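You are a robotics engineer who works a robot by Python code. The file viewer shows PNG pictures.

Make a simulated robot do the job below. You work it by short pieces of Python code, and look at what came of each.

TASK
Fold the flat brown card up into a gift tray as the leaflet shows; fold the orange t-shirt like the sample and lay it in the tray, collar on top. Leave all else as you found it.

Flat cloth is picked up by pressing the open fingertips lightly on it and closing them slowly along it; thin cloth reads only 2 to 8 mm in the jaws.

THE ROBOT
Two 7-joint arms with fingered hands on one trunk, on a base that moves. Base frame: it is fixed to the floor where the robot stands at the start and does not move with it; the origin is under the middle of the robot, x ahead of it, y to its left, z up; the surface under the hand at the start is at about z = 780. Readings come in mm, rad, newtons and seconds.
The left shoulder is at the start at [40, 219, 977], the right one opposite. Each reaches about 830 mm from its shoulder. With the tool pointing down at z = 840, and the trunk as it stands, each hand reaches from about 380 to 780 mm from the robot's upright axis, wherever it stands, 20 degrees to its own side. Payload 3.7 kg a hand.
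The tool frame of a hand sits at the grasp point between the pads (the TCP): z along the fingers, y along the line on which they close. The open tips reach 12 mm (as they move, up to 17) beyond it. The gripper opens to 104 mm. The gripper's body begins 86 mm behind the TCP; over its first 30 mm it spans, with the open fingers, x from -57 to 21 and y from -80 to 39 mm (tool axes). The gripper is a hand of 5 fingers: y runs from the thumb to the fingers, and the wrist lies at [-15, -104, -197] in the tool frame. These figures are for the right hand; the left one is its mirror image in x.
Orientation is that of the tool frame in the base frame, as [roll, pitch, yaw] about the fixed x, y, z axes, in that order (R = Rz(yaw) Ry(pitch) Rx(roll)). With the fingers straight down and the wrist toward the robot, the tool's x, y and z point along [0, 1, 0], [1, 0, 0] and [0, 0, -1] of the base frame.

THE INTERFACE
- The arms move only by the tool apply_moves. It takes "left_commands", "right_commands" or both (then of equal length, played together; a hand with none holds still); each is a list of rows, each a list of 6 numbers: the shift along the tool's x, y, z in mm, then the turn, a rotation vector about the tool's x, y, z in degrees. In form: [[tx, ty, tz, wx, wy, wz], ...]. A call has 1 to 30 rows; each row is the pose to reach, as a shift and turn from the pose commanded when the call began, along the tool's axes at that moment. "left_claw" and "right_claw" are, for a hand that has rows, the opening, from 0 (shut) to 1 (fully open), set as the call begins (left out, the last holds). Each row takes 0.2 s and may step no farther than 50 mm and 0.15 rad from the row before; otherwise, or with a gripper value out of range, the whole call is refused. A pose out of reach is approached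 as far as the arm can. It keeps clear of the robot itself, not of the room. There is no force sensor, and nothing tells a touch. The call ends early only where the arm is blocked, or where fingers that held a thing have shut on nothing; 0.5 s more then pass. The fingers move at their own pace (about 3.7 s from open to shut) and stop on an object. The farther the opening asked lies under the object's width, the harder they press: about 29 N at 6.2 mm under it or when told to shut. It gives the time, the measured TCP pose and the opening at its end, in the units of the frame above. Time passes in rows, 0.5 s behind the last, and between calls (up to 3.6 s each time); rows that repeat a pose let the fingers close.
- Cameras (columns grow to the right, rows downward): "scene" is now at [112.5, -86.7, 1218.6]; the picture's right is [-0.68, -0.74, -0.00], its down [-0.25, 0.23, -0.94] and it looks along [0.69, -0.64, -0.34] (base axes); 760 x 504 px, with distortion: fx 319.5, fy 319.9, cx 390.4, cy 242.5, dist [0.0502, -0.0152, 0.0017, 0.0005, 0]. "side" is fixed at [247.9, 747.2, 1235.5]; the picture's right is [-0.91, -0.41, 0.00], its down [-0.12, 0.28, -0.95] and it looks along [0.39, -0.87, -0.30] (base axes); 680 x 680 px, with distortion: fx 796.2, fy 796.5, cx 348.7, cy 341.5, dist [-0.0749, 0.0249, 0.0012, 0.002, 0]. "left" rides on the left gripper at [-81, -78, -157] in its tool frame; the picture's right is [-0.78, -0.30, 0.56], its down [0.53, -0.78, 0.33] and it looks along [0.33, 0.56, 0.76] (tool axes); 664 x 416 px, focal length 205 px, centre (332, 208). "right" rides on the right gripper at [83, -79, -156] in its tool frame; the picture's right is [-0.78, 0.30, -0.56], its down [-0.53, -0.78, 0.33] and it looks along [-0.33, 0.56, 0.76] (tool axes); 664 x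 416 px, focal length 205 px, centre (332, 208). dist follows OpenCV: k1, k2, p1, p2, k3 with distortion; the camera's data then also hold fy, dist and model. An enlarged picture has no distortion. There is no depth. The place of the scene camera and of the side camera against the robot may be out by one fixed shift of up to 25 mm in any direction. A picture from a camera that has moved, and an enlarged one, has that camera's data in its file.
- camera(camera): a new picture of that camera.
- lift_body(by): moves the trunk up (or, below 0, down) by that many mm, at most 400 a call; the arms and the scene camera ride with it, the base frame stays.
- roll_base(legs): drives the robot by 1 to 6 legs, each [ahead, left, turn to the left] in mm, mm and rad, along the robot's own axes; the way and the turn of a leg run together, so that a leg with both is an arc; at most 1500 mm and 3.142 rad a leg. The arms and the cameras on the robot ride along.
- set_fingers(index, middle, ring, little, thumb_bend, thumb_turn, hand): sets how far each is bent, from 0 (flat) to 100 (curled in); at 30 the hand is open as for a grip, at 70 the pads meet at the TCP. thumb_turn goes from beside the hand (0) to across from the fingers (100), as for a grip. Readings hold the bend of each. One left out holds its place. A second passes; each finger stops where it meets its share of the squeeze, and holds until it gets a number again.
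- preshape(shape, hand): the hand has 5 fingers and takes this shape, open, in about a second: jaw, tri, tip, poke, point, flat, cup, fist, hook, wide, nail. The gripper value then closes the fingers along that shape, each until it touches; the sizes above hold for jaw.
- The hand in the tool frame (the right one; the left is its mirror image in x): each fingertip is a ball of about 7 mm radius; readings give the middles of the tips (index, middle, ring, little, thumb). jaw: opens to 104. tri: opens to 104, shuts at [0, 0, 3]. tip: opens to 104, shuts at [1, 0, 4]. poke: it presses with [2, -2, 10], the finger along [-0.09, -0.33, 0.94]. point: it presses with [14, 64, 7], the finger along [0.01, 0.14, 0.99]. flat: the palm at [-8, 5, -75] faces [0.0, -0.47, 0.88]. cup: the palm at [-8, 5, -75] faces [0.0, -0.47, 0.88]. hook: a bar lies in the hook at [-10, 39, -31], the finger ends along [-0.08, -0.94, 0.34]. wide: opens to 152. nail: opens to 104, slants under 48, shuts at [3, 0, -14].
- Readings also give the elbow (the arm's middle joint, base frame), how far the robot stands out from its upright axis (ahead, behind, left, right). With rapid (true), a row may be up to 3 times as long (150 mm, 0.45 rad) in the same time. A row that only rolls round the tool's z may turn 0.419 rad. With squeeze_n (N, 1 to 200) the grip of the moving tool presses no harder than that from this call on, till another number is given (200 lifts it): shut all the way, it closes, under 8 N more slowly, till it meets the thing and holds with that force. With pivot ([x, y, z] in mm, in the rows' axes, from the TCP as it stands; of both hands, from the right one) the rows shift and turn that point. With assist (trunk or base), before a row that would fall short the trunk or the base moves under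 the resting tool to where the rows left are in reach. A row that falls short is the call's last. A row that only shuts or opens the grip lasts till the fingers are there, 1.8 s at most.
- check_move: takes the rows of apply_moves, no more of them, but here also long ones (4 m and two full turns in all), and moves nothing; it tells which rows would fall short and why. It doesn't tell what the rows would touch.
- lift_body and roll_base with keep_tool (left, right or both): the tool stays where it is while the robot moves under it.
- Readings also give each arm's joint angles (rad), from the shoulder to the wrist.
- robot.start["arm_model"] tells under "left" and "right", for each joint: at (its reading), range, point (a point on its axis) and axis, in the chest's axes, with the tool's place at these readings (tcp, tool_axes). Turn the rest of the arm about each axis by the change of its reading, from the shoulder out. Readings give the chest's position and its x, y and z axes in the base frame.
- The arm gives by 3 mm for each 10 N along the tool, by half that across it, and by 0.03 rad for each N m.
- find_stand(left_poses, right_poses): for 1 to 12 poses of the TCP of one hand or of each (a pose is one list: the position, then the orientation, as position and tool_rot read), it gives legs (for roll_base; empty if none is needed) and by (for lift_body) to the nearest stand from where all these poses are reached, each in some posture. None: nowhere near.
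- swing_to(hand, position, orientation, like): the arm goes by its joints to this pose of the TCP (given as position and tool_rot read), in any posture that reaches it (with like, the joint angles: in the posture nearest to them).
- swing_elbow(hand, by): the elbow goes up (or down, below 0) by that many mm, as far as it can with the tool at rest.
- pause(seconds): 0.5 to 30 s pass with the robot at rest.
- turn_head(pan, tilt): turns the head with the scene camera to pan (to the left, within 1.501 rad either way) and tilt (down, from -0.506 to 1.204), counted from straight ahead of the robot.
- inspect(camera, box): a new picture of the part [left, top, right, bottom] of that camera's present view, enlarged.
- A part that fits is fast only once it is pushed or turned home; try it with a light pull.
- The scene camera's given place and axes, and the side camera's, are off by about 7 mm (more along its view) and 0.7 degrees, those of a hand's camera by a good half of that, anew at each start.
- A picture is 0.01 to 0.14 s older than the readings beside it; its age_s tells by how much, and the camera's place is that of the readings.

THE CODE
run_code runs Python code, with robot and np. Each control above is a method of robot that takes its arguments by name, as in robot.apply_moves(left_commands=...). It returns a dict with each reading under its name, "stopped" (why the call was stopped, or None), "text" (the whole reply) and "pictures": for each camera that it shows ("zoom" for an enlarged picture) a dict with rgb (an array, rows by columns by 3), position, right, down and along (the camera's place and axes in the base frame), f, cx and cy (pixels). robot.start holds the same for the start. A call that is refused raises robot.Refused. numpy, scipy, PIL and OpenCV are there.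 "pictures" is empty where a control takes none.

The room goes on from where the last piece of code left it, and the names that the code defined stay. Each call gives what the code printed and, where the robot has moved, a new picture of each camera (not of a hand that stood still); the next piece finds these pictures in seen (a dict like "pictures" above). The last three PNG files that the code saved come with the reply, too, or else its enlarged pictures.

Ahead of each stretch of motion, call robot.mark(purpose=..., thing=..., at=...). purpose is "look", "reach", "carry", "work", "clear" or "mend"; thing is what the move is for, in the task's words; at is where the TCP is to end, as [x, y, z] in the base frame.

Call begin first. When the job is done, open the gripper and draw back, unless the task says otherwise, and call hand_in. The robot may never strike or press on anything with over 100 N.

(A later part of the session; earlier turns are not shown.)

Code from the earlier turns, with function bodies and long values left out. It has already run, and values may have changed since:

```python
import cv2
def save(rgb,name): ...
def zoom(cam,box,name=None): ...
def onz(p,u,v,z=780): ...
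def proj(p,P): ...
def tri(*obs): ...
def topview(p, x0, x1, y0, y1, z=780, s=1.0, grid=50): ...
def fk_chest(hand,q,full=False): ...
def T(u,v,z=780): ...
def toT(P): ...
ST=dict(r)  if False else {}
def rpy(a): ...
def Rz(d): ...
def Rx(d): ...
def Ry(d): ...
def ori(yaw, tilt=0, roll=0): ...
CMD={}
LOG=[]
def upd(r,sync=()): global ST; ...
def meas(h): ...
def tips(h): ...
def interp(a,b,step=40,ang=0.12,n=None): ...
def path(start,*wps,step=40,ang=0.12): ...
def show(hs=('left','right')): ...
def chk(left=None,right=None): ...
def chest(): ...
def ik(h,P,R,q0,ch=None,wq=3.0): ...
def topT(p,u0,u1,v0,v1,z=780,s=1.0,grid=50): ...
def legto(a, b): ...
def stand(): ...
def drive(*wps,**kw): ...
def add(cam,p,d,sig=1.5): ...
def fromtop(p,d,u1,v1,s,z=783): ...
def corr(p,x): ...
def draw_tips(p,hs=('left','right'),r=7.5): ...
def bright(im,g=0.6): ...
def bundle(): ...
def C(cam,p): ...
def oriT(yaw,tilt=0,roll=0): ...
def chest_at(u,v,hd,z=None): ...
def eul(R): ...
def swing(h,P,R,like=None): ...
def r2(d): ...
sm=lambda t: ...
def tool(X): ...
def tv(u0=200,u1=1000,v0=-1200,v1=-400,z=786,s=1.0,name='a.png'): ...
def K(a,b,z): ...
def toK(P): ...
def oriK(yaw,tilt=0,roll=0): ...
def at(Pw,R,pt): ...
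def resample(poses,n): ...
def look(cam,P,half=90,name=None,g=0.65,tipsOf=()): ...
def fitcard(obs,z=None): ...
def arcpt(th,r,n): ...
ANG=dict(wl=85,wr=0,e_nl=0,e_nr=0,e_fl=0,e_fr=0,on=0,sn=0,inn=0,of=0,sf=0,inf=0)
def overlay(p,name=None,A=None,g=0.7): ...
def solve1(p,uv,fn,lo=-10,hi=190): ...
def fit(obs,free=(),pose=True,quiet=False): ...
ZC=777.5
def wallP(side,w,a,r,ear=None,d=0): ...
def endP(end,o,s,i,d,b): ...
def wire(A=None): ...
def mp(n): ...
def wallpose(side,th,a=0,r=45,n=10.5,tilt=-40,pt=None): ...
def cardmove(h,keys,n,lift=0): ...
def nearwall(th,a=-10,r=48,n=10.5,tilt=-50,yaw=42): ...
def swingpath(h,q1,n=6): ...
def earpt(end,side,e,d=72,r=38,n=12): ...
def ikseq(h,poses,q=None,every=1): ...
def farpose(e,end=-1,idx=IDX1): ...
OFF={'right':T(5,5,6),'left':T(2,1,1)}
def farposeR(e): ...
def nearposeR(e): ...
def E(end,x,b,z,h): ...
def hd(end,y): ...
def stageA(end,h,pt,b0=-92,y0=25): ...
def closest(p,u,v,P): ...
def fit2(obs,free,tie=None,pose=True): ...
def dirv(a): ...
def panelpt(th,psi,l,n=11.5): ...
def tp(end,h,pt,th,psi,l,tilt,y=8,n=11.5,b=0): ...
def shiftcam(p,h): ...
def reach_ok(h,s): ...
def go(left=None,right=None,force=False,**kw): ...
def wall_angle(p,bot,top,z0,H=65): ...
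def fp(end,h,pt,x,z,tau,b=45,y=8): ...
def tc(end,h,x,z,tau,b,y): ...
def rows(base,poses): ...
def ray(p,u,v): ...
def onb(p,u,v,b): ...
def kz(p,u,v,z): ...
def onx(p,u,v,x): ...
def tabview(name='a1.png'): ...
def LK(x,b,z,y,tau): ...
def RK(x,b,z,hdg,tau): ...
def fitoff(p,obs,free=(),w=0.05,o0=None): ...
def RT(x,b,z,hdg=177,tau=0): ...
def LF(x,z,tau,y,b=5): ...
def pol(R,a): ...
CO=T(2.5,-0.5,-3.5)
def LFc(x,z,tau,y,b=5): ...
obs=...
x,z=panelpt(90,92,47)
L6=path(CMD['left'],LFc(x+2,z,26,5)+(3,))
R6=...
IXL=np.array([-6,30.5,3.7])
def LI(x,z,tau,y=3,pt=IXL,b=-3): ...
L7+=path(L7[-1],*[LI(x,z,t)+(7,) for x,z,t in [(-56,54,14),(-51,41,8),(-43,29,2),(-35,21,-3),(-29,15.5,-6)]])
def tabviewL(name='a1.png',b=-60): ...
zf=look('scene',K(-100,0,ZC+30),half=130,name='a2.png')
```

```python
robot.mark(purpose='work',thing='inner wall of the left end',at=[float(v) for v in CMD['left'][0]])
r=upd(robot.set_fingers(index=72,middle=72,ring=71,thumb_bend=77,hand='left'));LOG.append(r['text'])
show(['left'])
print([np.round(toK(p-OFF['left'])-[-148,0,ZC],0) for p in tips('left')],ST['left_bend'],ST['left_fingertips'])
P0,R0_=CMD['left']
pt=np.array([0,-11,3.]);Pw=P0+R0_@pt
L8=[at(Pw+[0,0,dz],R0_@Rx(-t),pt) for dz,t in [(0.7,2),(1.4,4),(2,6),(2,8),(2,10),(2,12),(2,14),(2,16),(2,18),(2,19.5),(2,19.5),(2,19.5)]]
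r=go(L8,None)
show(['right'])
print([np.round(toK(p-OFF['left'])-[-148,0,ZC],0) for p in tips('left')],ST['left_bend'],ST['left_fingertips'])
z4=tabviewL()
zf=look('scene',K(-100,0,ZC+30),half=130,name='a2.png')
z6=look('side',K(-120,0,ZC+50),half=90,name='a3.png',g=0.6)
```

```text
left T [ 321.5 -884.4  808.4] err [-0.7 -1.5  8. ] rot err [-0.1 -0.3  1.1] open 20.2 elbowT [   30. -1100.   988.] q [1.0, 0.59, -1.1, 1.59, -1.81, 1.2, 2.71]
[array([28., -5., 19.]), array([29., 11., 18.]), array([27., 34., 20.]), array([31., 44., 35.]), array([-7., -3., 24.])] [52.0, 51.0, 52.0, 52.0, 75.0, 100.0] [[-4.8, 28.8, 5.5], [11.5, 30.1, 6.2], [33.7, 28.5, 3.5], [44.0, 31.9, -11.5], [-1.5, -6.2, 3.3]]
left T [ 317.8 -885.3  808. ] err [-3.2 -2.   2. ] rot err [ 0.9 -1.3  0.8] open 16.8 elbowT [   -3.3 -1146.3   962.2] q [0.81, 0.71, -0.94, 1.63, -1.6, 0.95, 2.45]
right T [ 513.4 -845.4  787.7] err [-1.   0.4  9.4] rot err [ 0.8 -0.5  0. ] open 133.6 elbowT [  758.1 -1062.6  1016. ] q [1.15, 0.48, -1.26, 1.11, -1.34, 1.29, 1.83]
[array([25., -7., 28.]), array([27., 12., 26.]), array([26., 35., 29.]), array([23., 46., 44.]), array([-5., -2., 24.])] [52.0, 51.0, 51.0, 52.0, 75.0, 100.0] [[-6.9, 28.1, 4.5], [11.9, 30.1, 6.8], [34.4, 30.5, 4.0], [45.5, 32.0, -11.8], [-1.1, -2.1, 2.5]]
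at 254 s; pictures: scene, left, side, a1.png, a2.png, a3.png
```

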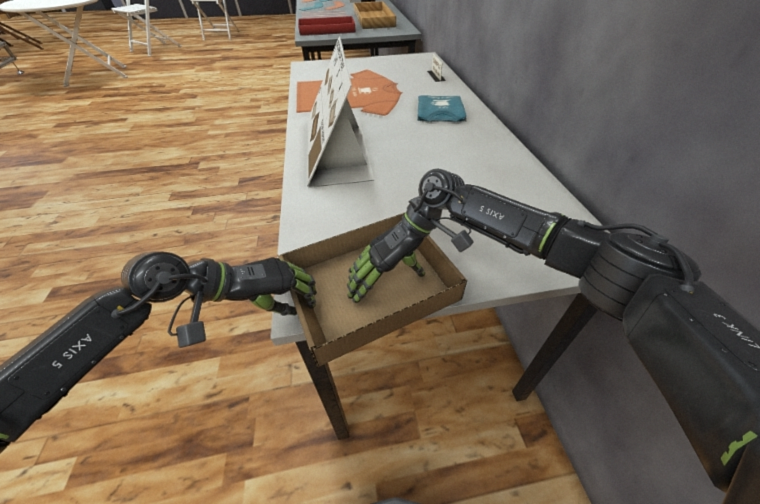

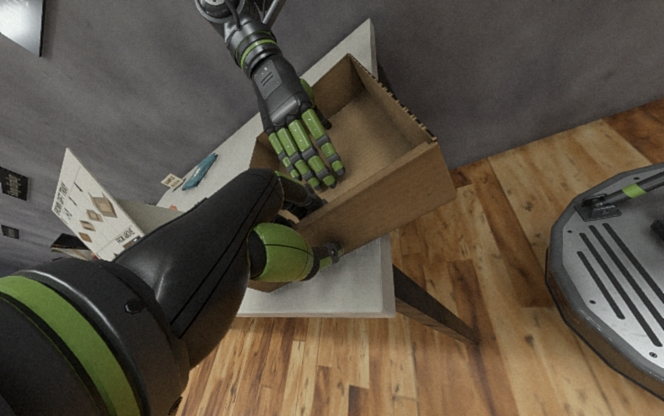

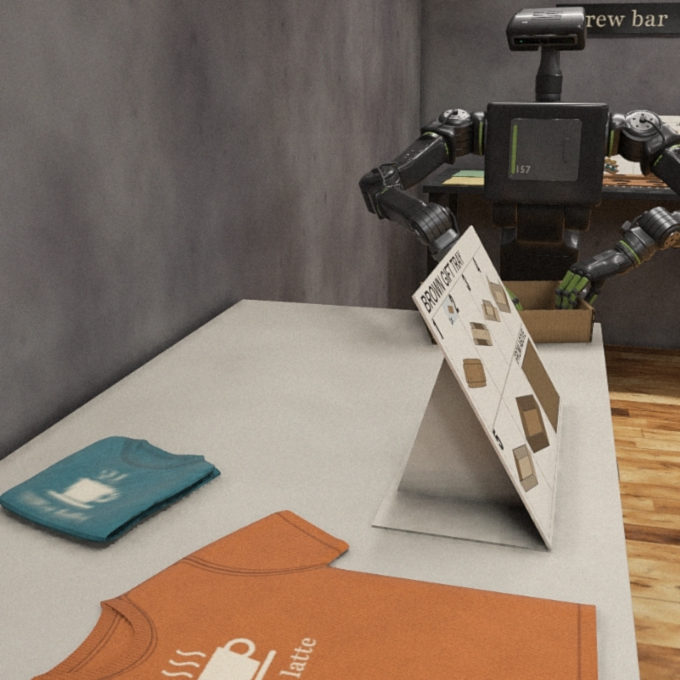

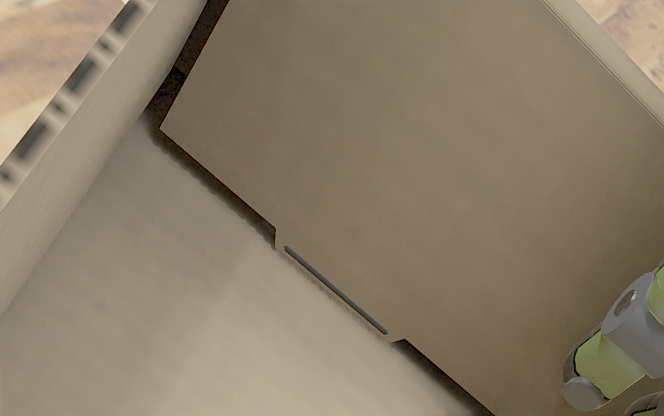

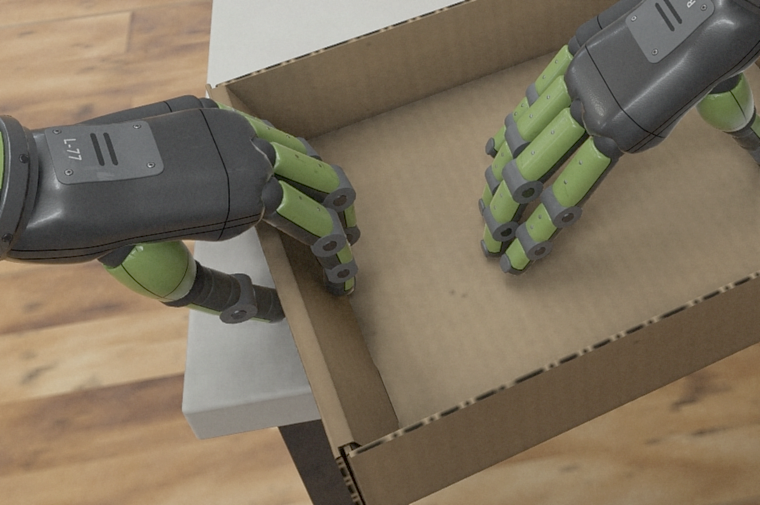

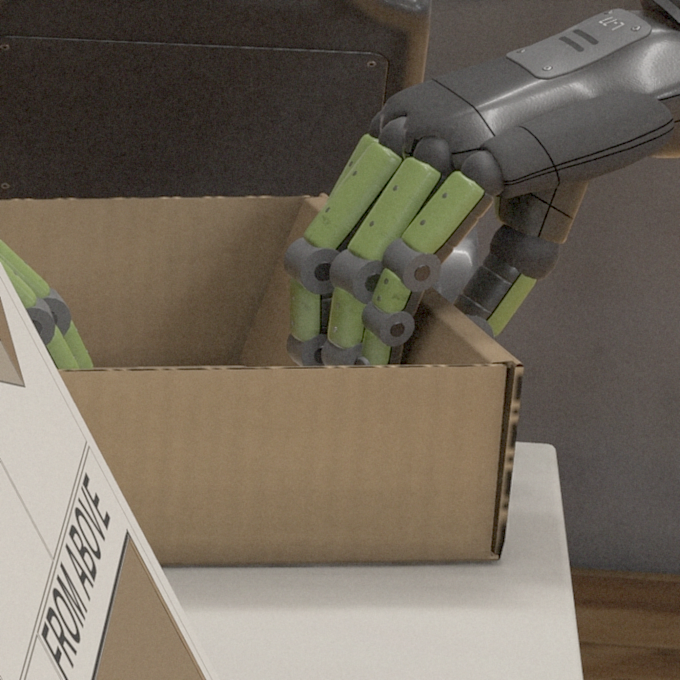

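```python
r=upd(robot.set_fingers(index=72,middle=72,ring=71,thumb_bend=86,hand='left'));LOG.append(r['text'])
show()
print([np.round(toK(p-OFF['left'])-[-148,0,ZC],0) for p in tips('left')],ST['left_bend'],ST['left_fingertips'])
z4=tabviewL('a3.png')
P0,R0_=CMD['left']
dK=K(1,0,0)-K(0,0,0)
pt=np.array([0,-2,3.]);Pw=P0+R0_@pt
L8=[at(Pw-dK*s+[0,0,dz],R0_@Rx(-t),pt) for s,dz,t in [(2,0,0),(4,0,0.5),(6,0,1.5),(7.5,0.3,3),(8.5,0.6,5),(9,1,7),(9,1,9),(9,1,9),(9,1,9)]]
r=go(L8,None)
show(['right'])
print([np.round(toK(p-OFF['left'])-[-148,0,ZC],0) for p in tips('left')],ST['left_bend'],ST['left_fingertips'])
z4=tabviewL()
zf=look('scene',K(-100,0,ZC+30),half=130,name='a2.png')
```

```text
left T [ 320.  -883.8  809. ] err [-1.1 -0.5  3. ] rot err [ 0.3 -0.9  0.4] open 16.8 elbowT [   -3.4 -1146.    961. ] q [0.8, 0.71, -0.94, 1.64, -1.6, 0.94, 2.46]
right T [ 513.5 -845.4  788. ] err [-0.9  0.4  9.7] rot err [ 0.7 -0.5  0. ] open 133.6 elbowT [  758.1 -1062.6  1016. ] q [1.15, 0.48, -1.26, 1.11, -1.34, 1.29, 1.83]
[array([26., -6., 28.]), array([25., 12., 27.]), array([25., 28., 30.]), array([26., 45., 47.]), array([-5., -2., 26.])] [54.0, 53.0, 53.0, 52.0, 63.0, 100.0] [[-7.2, 25.9, 6.1], [11.0, 26.3, 6.3], [26.6, 27.4, 3.1], [43.5, 32.9, -12.9], [-2.1, -4.3, 0.4]]
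left T [ 313.1 -887.8  809.8] err [ 1.1 -1.9  2.6] rot err [ 0.4 -1.2  0.4] open 16.2 elbowT [  -12.6 -1171.9   946.9] q [0.68, 0.75, -0.84, 1.64, -1.43, 0.85, 2.25]
right T [ 511.4 -845.6  789.2] err [-3.   0.2 10.9] rot err [ 0.8 -0.6 -0.1] open 131.0 elbowT [  757.2 -1062.6  1015.9] q [1.16, 0.48, -1.26, 1.11, -1.34, 1.29, 1.83]
[array([20., -9., 34.]), array([20., 10., 32.]), array([19., 26., 37.]), array([15., 43., 52.]), array([-11.,  -4.,  29.])] [52.0, 51.0, 52.0, 52.0, 80.0, 100.0] [[-8.0, 28.8, 5.7], [10.7, 28.7, 7.6], [27.0, 30.3, 2.3], [43.5, 32.9, -12.9], [-1.7, -1.5, -0.9]]
at 257 s; pictures: scene, left, side, a3.png, a1.png, a2.png
```

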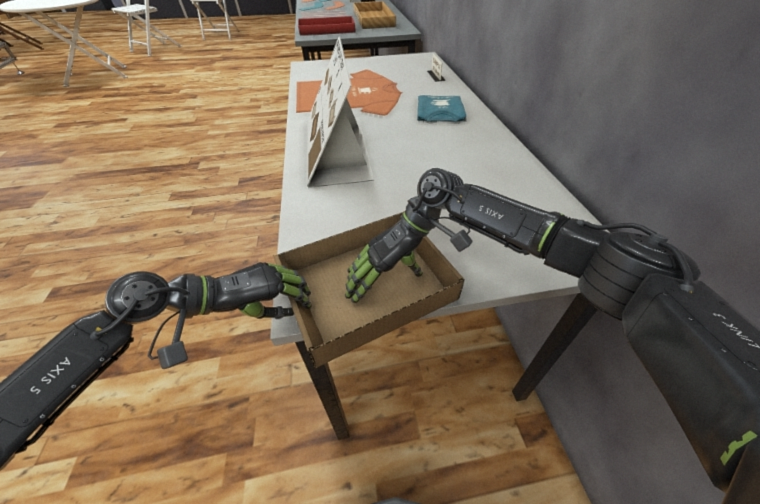

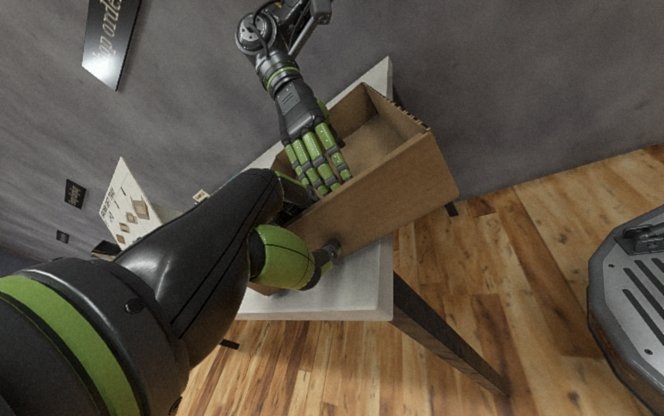

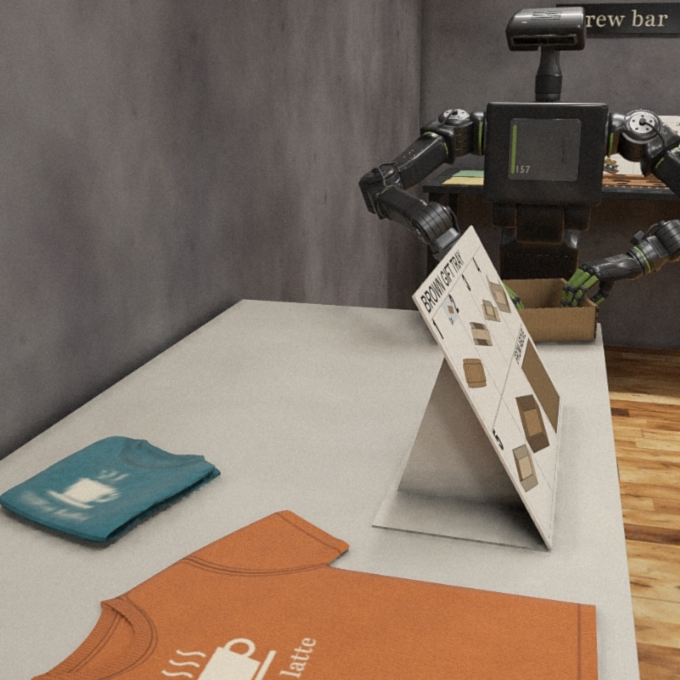

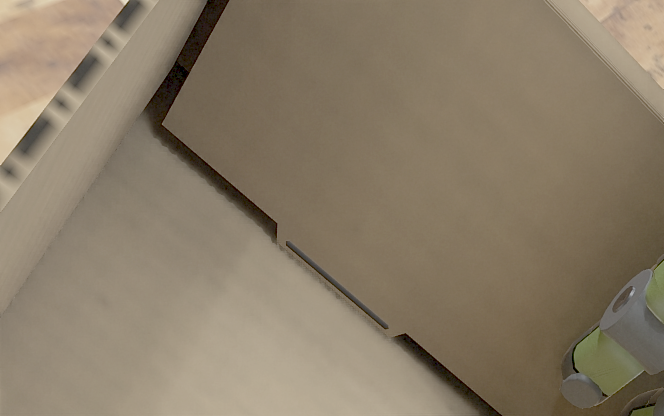

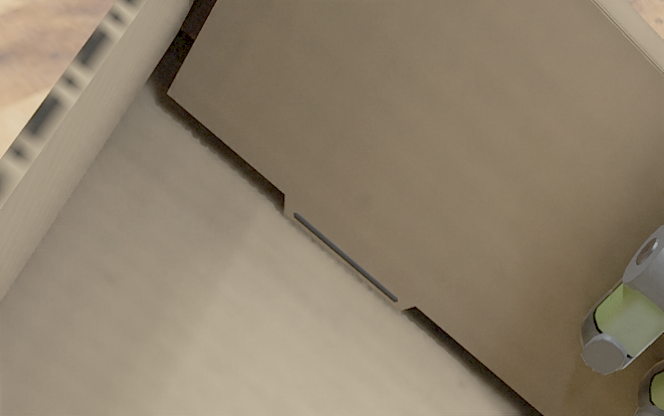

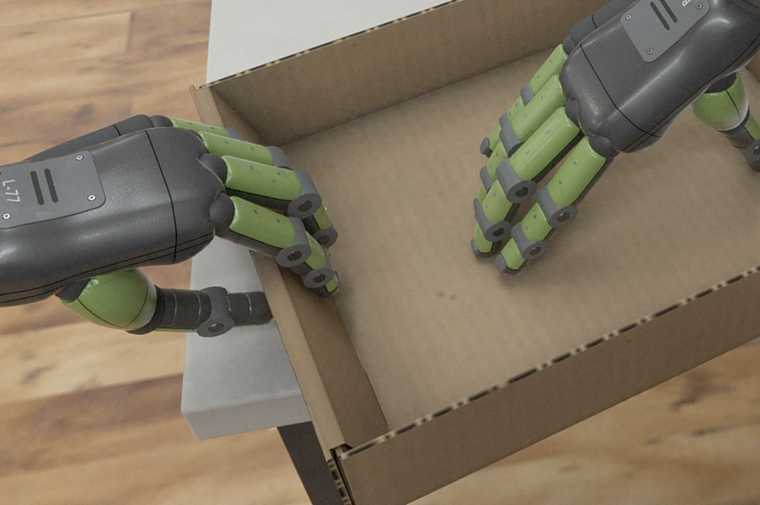

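```python
z6=look('side',K(-140,110,ZC+35),half=45,name='a3.png',g=0.6)
p=C('scene',robot.camera(camera='scene')['pictures']['scene']);u,v=proj(p,K(-143,-95,ZC+35))[0]
z3=C('scene',zoom('scene',[int(u-42),int(v-28),int(u+42),int(v+28)]));save(bright(z3['rgb'],0.5),'a2.png')
z4=look('right',K(-138,-60,ZC+3),half=22);im=bright(z4['rgb'],0.45)[170:330,250:450];save(cv2.resize(im,None,fx=4,fy=4,interpolation=cv2.INTER_CUBIC),'a1.png')
print(toK(z4['position']-OFF['right'])-[-148,0,ZC])
for uv in [(286,214),(402,309),(284,195),(168,94)]:
    o,d=ray(z4,*uv);k0=toK(o-OFF['right'])-[-148,0,ZC];k1=toK(o+d-OFF['right'])-[-148,0,ZC]
    print([np.round(k0+(zz-k0[2])/(k1[2]-k0[2])*(k1-k0),1) for zz in (2,6)])
```

```text
[ 259.5 -104.3  165.9]
[array([ 17.1, -75.3,   2. ]), array([ 23. , -76.1,   6. ])]
[array([ 15.6, -43.2,   2. ]), array([ 21.5, -44.7,   6. ])]
[array([ 12.4, -77.5,   2. ]), array([ 18.5, -78.2,   6. ])]
[array([  12.5, -107.4,    2. ]), array([  18.5, -107.4,    6. ])]
at 257 s; pictures: a3.png, a2.png, a1.png
```

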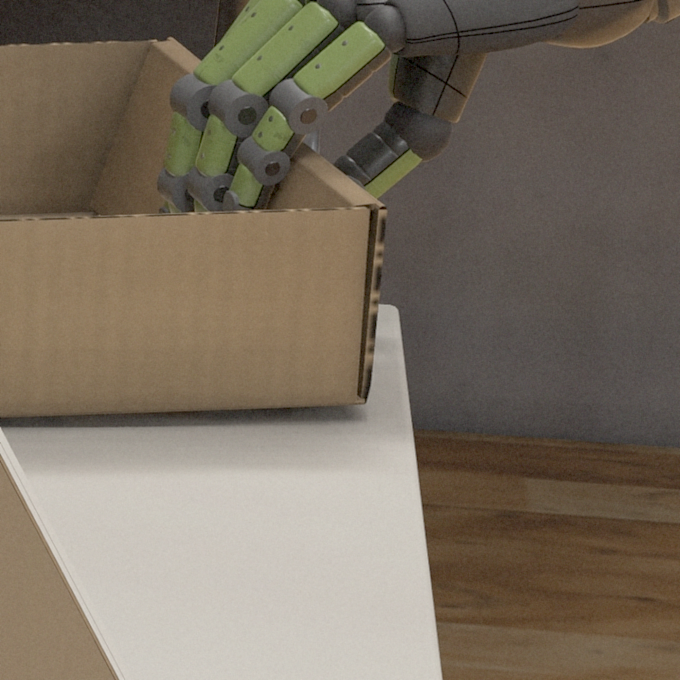

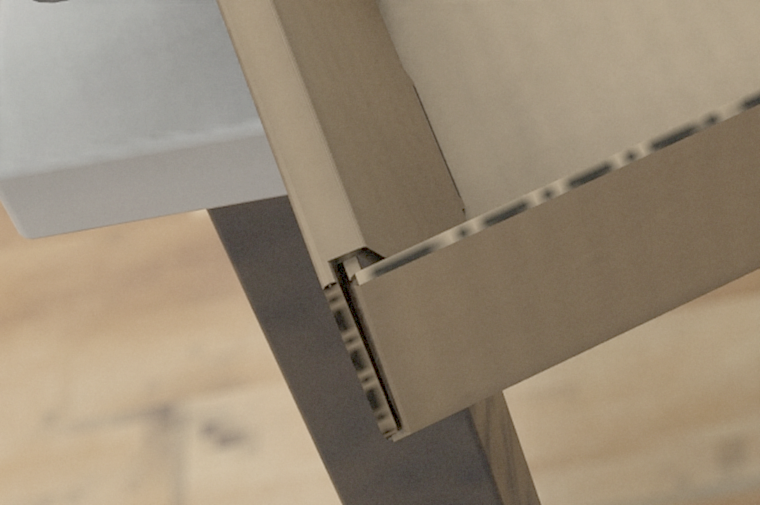

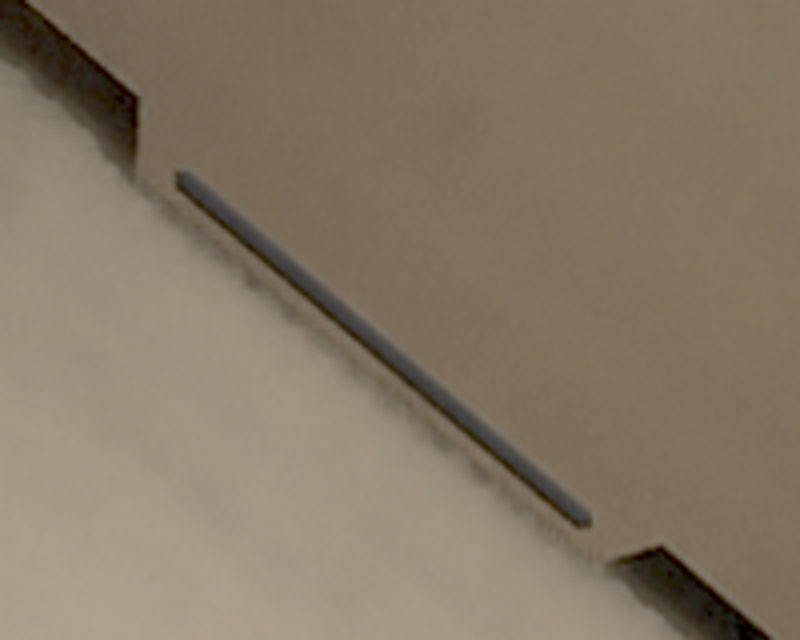

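```python
robot.mark(purpose='mend',thing='inner wall of the left end',at=[float(v) for v in LI(-30,12,5)[0]])
r=upd(robot.set_fingers(index=51,middle=51,ring=51,thumb_bend=60,hand='left'));LOG.append(r['text'])
print([np.round(toK(p-OFF['left'])-[-148,0,ZC],0) for p in tips('left')],ST['left_bend'],ST['left_fingertips'])
pt=np.array([-6,32,3.7])
L9=path(CMD['left'],LI(-24,27,16,2,pt)+(5,),LI(-28.5,12.5,5,2,pt)+(5,));print(len(L9))
r=go(L9,None)
show(['right'])
print([np.round(toK(p-OFF['left'])-[-148,0,ZC],0) for p in tips('left')],ST['left_bend'],ST['left_fingertips'])
z4=tabviewL()
zf=look('scene',K(-100,0,ZC+30),half=130,name='a2.png')
```

```text
[array([18., -8., 36.]), array([23., 12., 39.]), array([15., 29., 39.]), array([15., 43., 54.]), array([-40.,   0.,  16.])] [53.0, 51.0, 53.0, 52.0, 50.0, 100.0] [[-9.0, 26.8, 6.2], [10.7, 33.4, 4.7], [27.9, 27.2, 2.8], [41.6, 33.6, -11.9], [1.9, -34.4, 2.7]]
4
left T [ 317.8 -883.1  798.4] err [-1.8  0.2  7. ] rot err [ 0.2 -1.  -0.1] open 47.2 elbowT [    9.1 -1127.    971. ] q [0.88, 0.66, -1.02, 1.6, -1.7, 1.03, 2.55]
right T [ 511.6 -845.9  788.3] err [-2.8 -0.1 10. ] rot err [ 0.8 -0.6 -0.4] open 131.5 elbowT [  757.2 -1062.6  1015.9] q [1.16, 0.47, -1.26, 1.11, -1.34, 1.29, 1.83]
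[array([26., -6., 14.]), array([29., 14., 15.]), array([25., 29., 15.]), array([28., 44., 31.]), array([-36.,   2.,  12.])] [53.0, 51.0, 52.0, 52.0, 51.0, 100.0] [[-8.2, 28.7, 5.8], [11.4, 32.2, 4.3], [26.3, 29.4, 3.5], [41.6, 33.6, -11.9], [1.9, -32.9, 2.6]]
at 260 s; pictures: scene, left, side, a1.png, a2.png
```

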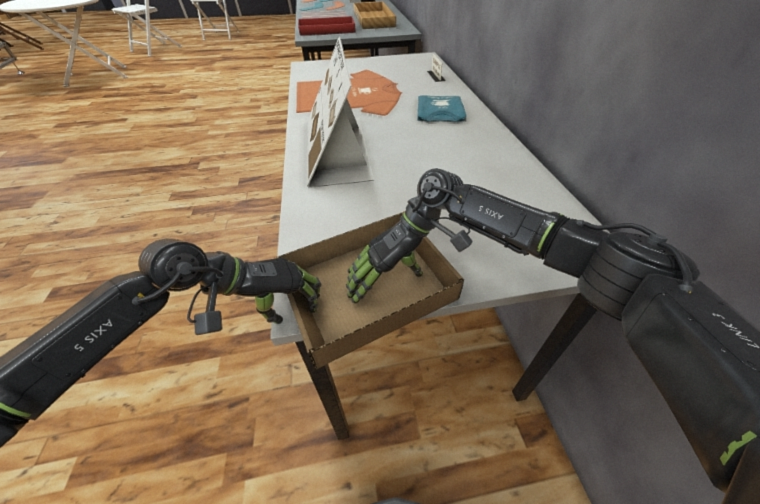

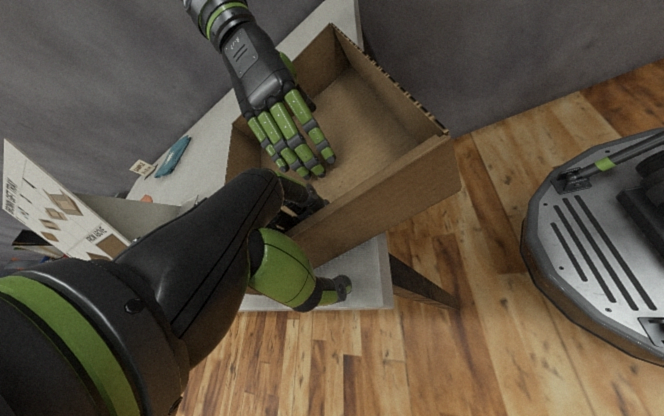

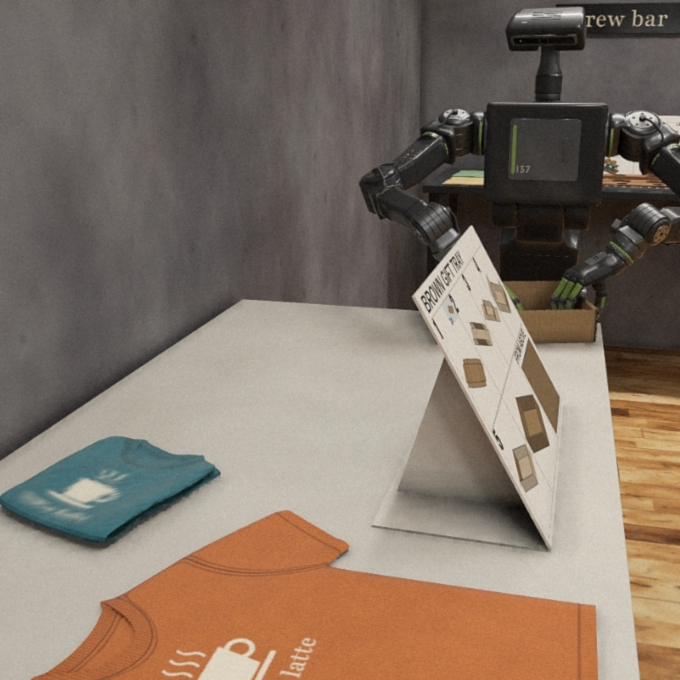

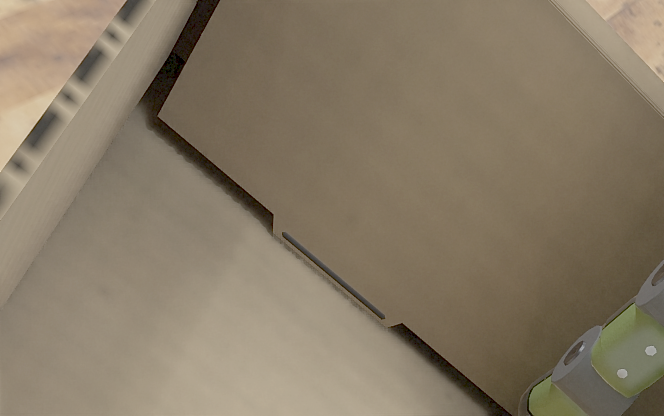

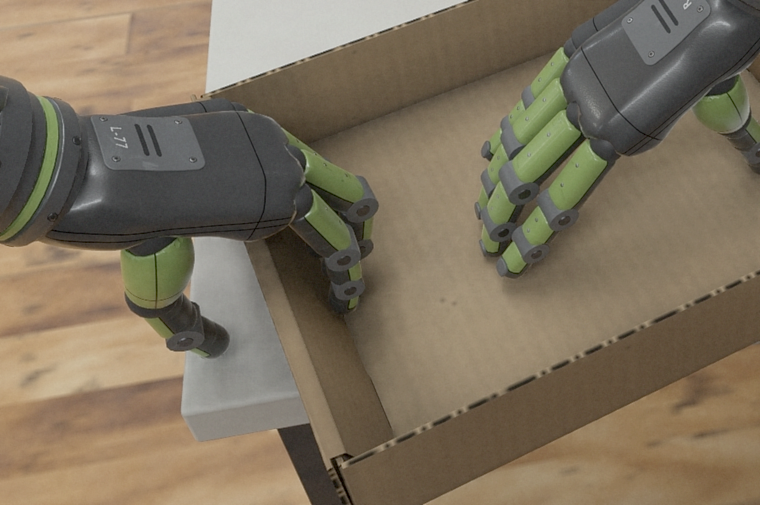

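```python
robot.mark(purpose='work',thing='inner wall of the left end',at=[float(v) for v in CMD['left'][0]])
r=upd(robot.set_fingers(index=70,middle=70,ring=69,thumb_bend=73,hand='left'));LOG.append(r['text'])
show()
print([np.round(toK(p-OFF['left'])-[-148,0,ZC],0) for p in tips('left')],ST['left_bend'],ST['left_fingertips'])
P0,R0_=CMD['left']
pt=np.array([0,-9,4.]);Pw=P0+R0_@pt
L8=[at(Pw-dK*s+[0,0,dz],R0_@Rx(-t),pt) for s,dz,t in [(1.5,0.7,1.5),(3,1.4,3),(4,2,5),(4.5,2,7),(5,2,9),(5,2,11),(5,2,13),(5,2,13),(5,2,13)]]
r=go(L8,None)
show(['right'])
print([np.round(toK(p-OFF['left'])-[-148,0,ZC],0) for p in tips('left')],ST['left_bend'],ST['left_fingertips'])
z4=tabviewL()
zf=look('scene',K(-100,0,ZC+30),half=130,name='a2.png')
z6=look('side',K(-140,60,ZC+45),half=60,name='a3.png',g=0.6)
```

```text
left T [ 319.4 -884.3  801.6] err [-0.2 -1.1 10.2] rot err [-0.2 -1.   0.7] open 20.6 elbowT [   10.1 -1127.2   971. ] q [0.88, 0.66, -1.01, 1.6, -1.69, 1.04, 2.54]
right T [ 511.8 -846.3  788.4] err [-2.6 -0.5 10.1] rot err [ 0.8 -0.6 -0.4] open 131.2 elbowT [  757.2 -1062.6  1015.9] q [1.16, 0.47, -1.26, 1.11, -1.34, 1.29, 1.82]
[array([24., -7., 15.]), array([24., 12., 12.]), array([22., 30., 18.]), array([29., 44., 34.]), array([-12.,  -1.,  16.])] [52.0, 52.0, 55.0, 52.0, 73.0, 100.0] [[-7.1, 25.4, 7.9], [12.1, 25.6, 10.5], [29.7, 24.0, 3.5], [43.1, 33.3, -12.1], [-0.4, -10.1, 3.4]]
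left T [ 316.  -886.3  799.2] err [ 2.4 -1.3  4. ] rot err [ 0.7 -1.1  0.5] open 17.0 elbowT [   -6.3 -1158.9   952. ] q [0.74, 0.72, -0.9, 1.61, -1.5, 0.9, 2.31]
right T [ 511.2 -845.9  788.8] err [-3.2 -0.1 10.5] rot err [ 0.9 -0.6 -0.4] open 129.6 elbowT [  757.2 -1062.6  1015.9] q [1.16, 0.47, -1.27, 1.11, -1.34, 1.29, 1.83]
[array([16., -7., 16.]), array([16., 12., 14.]), array([13., 29., 21.]), array([21., 44., 39.]), array([-15.,   2.,  14.])] [55.0, 56.0, 58.0, 52.0, 65.0, 100.0] [[-6.2, 19.9, 7.9], [13.0, 20.2, 10.1], [30.3, 19.5, 2.4], [44.0, 32.8, -12.4], [3.4, -9.3, 0.9]]
at 263 s; pictures: scene, left, side, a1.png, a2.png, a3.png
```

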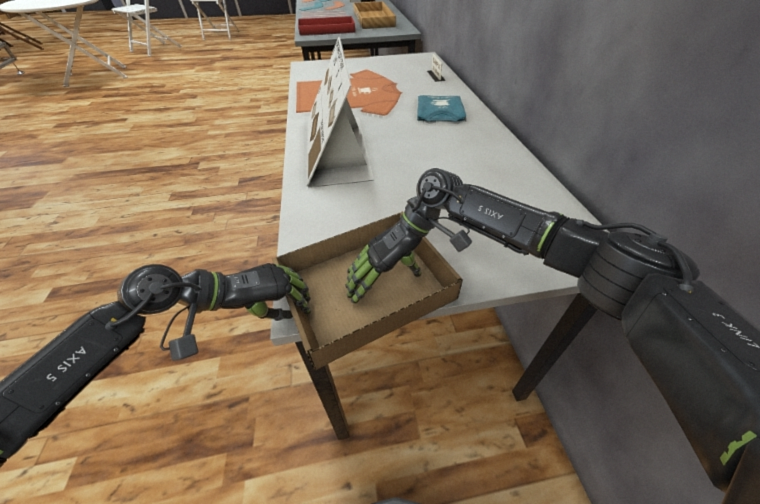

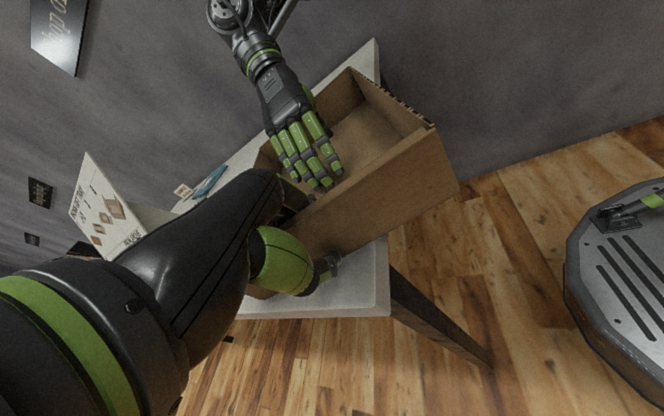

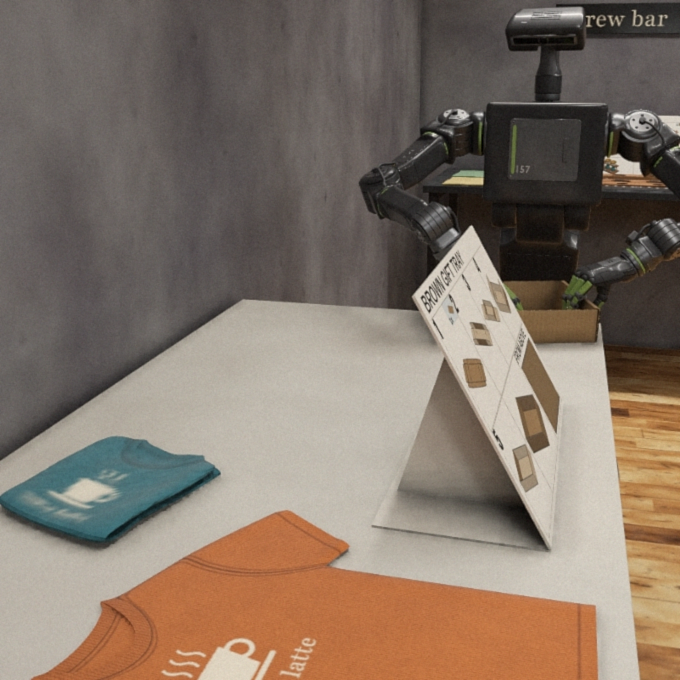

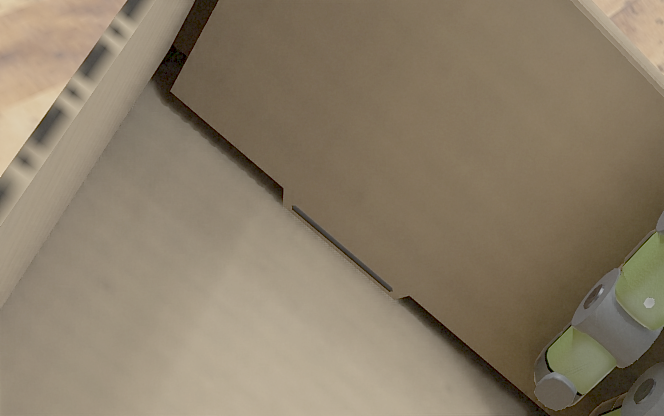

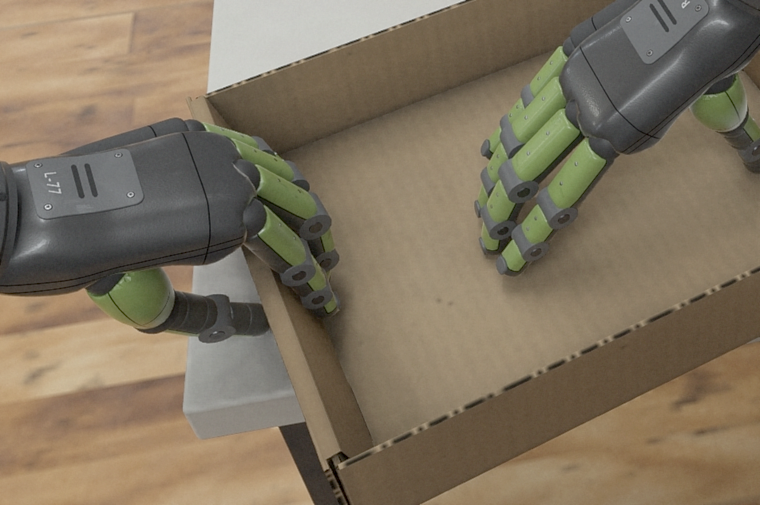

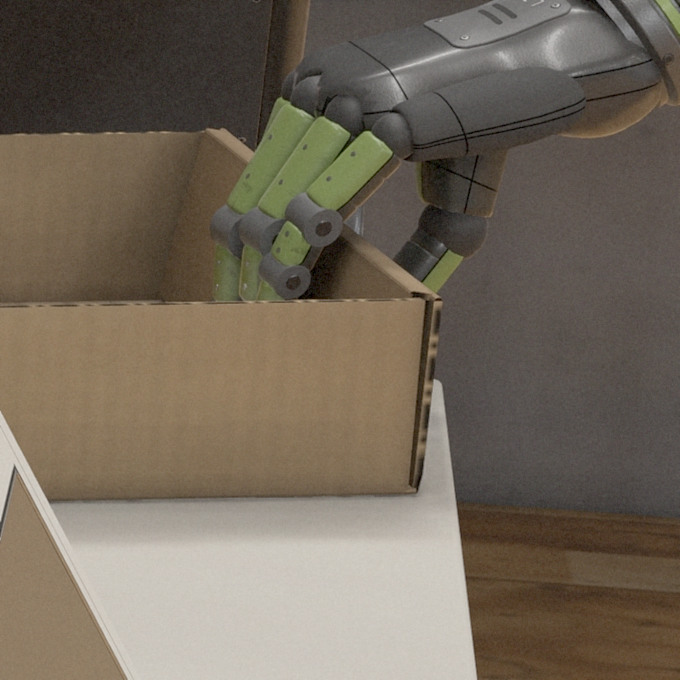

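```python
P0,R0_=CMD['left']
tipc=P0+R0_@np.array([-6.2,19.9,7.9]);print(toK(tipc-OFF['left']-CO)-[-148,0,ZC])
tipe=E(-1,-13.5,-6,14.5,'left')+CO;Re=oriK(2,3)
L9=[];n=6
for i,(P,R) in enumerate(interp((tipc,R0_),(tipe,Re),n=n),1):
    f=min(1,i/3);L9.append(at(P,R,np.array([-6.2,20,7.9-3.9*f])))
r=go(L9,None,lc=0.25)
print([np.round(toK(p-OFF['left'])-[-148,0,ZC],0) for p in tips('left')],ST['left_bend'],ST['left_fingertips'])
r=upd(robot.set_fingers(index=72,middle=72,ring=71,little=52,thumb_bend=74,hand='left'));LOG.append(r['text'])
show()
print([np.round(toK(p-OFF['left'])-[-148,0,ZC],0) for p in tips('left')],ST['left_bend'],ST['left_fingertips'])
P0,R0_=CMD['left']
pt=np.array([0,-11,3.]);Pw=P0+R0_@pt
L8=[at(Pw-dK*s+[0,0,dz],R0_@Rx(-t),pt) for s,dz,t in [(1,0.7,2),(2,1.4,4),(2.5,2,6),(3,2,8),(3,2,10),(3,2,12),(3,2,14),(3,2,14),(3,2,14)]]
r=go(L8,None)
show(['right'])
print([np.round(toK(p-OFF['left'])-[-148,0,ZC],0) for p in tips('left')],ST['left_bend'],ST['left_fingertips'])
z4=tabviewL()
zf=look('scene',K(-100,0,ZC+30),half=130,name='a2.png')
z6=look('side',K(-140,60,ZC+45),half=60,name='a3.png',g=0.6)
```

```text
[11.4 -3.6 15.8]
left T [ 317.3 -886.1  802.2] err [-0.5  0.1  4.7] rot err [ 0.  -0.8  0.5] open 28.1 elbowT [   20.  -1109.7   983.1] q [0.96, 0.62, -1.08, 1.6, -1.78, 1.15, 2.66]
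[array([16., -6., 16.]), array([16., 10., 16.]), array([14., 26., 19.]), array([17., 42., 31.]), array([-25.,  -2.,  19.])] [59.0, 60.0, 61.0, 59.0, 59.0, 100.0] [[-5.0, 20.9, 3.9], [10.5, 20.8, 3.2], [26.6, 19.5, 0.2], [42.9, 22.4, -11.8], [0.2, -20.6, 2.9]]
left T [ 317.1 -887.2  804.2] err [-0.6 -1.   6.7] rot err [ 0.1 -0.6  0.9] open 13.0 elbowT [   20.2 -1108.7   984.1] q [0.97, 0.62, -1.08, 1.6, -1.77, 1.16, 2.66]
right T [ 510.6 -846.2  789.1] err [-3.8 -0.4 10.8] rot err [ 0.9 -0.7 -0.4] open 129.2 elbowT [  756.1 -1062.5  1015.9] q [1.16, 0.47, -1.27, 1.11, -1.34, 1.29, 1.83]
[array([ 12., -10.,  16.]), array([11., 11., 16.]), array([10., 29., 19.]), array([27., 43., 32.]), array([-14.,  -3.,  19.])] [60.0, 61.0, 62.0, 52.0, 72.0, 100.0] [[-7.6, 17.1, 6.1], [13.5, 16.3, 6.0], [30.7, 16.3, 2.2], [44.7, 32.8, -12.1], [-0.5, -9.2, 3.8]]
left T [ 312.  -888.4  806.1] err [-2.  -1.1  3.9] rot err [ 0.5 -1.2  0.7] open 5.9 elbowT [   -3.9 -1144.2   966. ] q [0.83, 0.72, -0.96, 1.63, -1.6, 0.98, 2.46]
right T [ 511.2 -845.4  789.2] err [-3.2  0.4 10.9] rot err [ 1.1 -0.7 -0.1] open 129.6 elbowT [  757.  -1062.4  1017.1] q [1.16, 0.48, -1.27, 1.11, -1.34, 1.29, 1.83]
[array([ 6., -9., 23.]), array([ 5., 10., 21.]), array([ 5., 30., 24.]), array([19., 43., 42.]), array([-13.,  -3.,  22.])] [62.0, 62.0, 62.0, 51.0, 73.0, 100.0] [[-6.7, 15.2, 4.8], [12.3, 15.0, 6.1], [31.6, 15.2, 3.0], [44.7, 32.8, -12.1], [-1.0, -2.7, 1.8]]
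at 268 s; pictures: scene, left, side, a1.png, a2.png, a3.png
```

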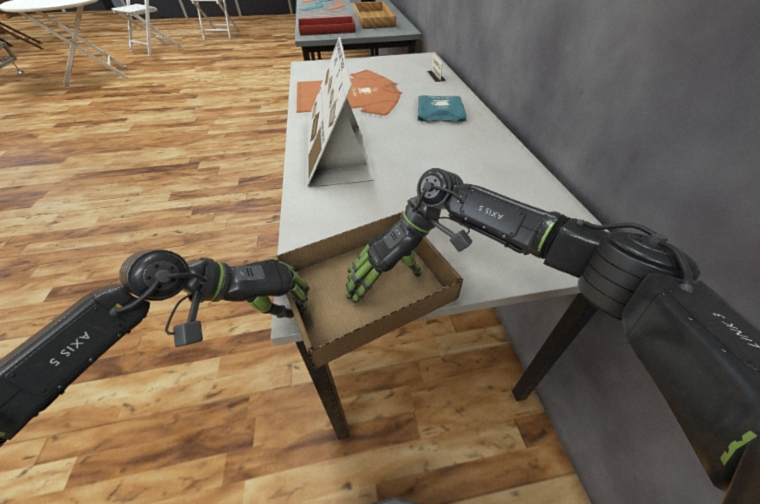

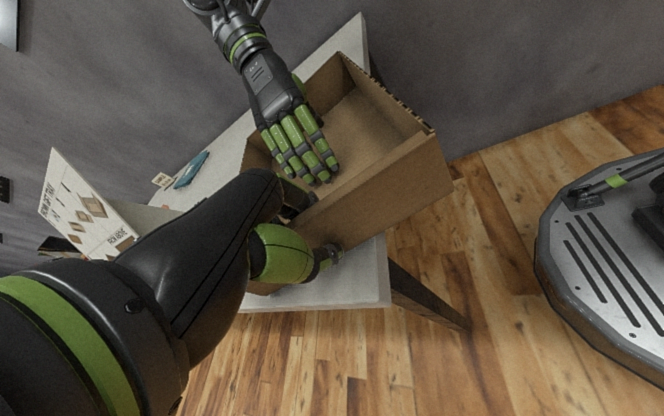

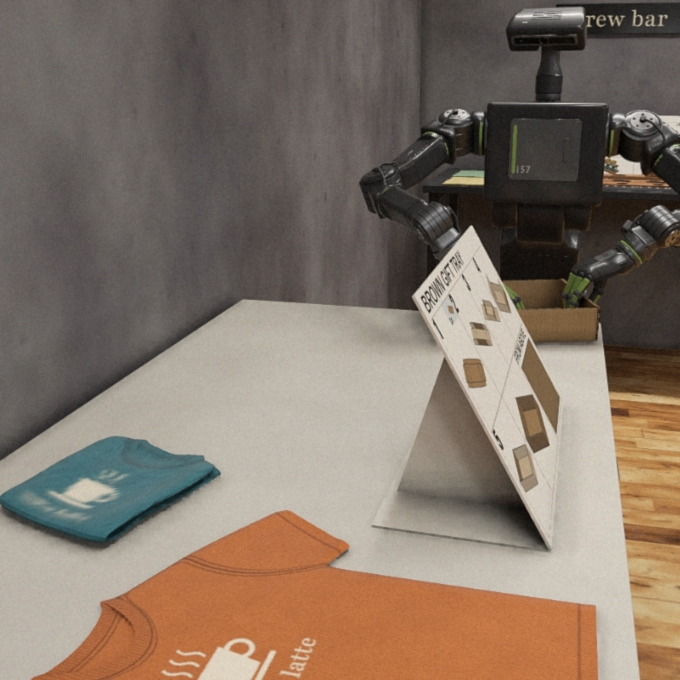

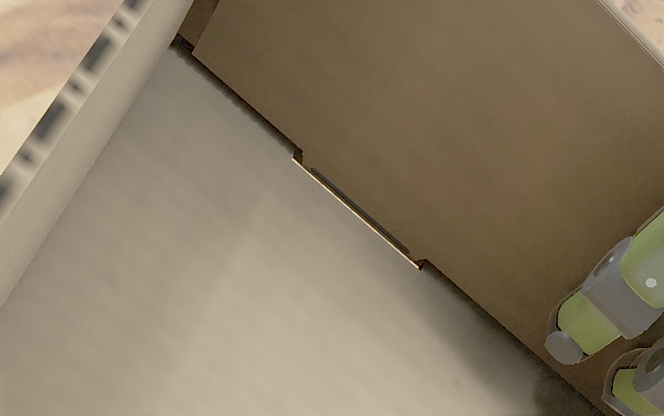

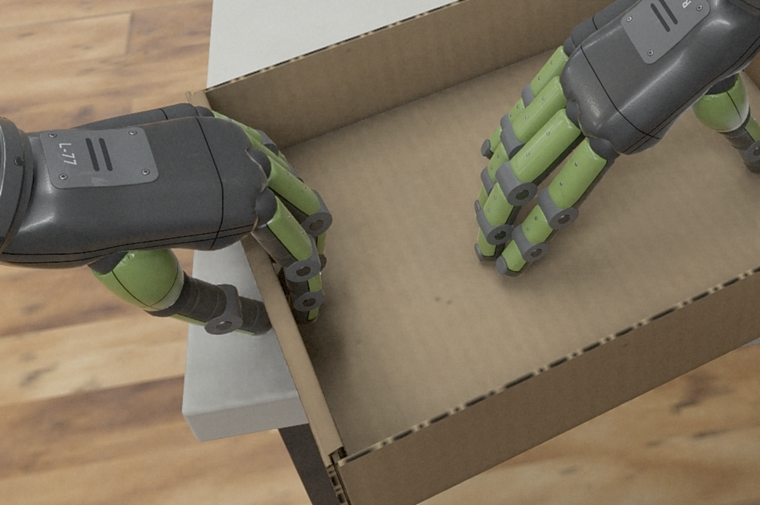

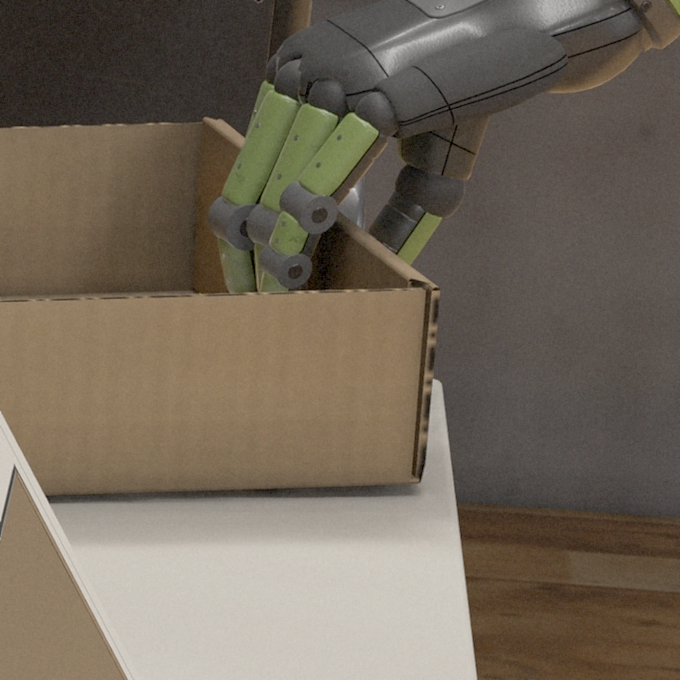

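```python
P0,R0_=CMD['left']
pt=np.array([0,-3,2.]);Pw=P0+R0_@pt
L9=[at(Pw+[0,0,dz],R0_@Rx(t),pt) for dz,t in [(-2,3),(-4.5,7),(-7,10),(-9.5,13),(-12,15),(-14,17),(-15,18),(-15,18)]]
robot.mark(purpose='work',thing='tabs of the left end into their slots',at=[float(v) for v in L9[-1][0]])
r=go(L9,None)
show(['right'])
print([np.round(toK(p-OFF['left'])-[-148,0,ZC],0) for p in tips('left')],ST['left_bend'],ST['left_fingertips'])
z4=tabviewL()
zf=look('scene',K(-100,0,ZC+30),half=130,name='a2.png')
z6=look('side',K(-140,60,ZC+45),half=60,name='a3.png',g=0.6)
```

```text
left T [ 314.  -886.7  802. ] err [-0.7  0.4 15.8] rot err [-0.5 -0.4  1. ] open 6.1 elbowT [   26.4 -1102.4   987. ] q [1.0, 0.6, -1.1, 1.58, -1.8, 1.2, 2.67]
right T [ 511.4 -846.3  789.1] err [-3.  -0.5 10.8] rot err [ 0.7 -0.6 -0.1] open 130.0 elbowT [  756.2 -1062.3  1016. ] q [1.16, 0.47, -1.26, 1.1, -1.34, 1.29, 1.82]
[array([ 7., -9., 14.]), array([ 5., 11., 14.]), array([ 4., 30., 17.]), array([25., 44., 28.]), array([-13.,  -1.,  18.])] [63.0, 64.0, 64.0, 51.0, 72.0, 100.0] [[-7.7, 15.6, 4.6], [11.9, 14.3, 4.9], [31.2, 13.1, 1.9], [44.7, 32.8, -12.1], [-0.1, -4.5, 2.9]]
at 270 s; pictures: scene, left, side, a1.png, a2.png, a3.png
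```

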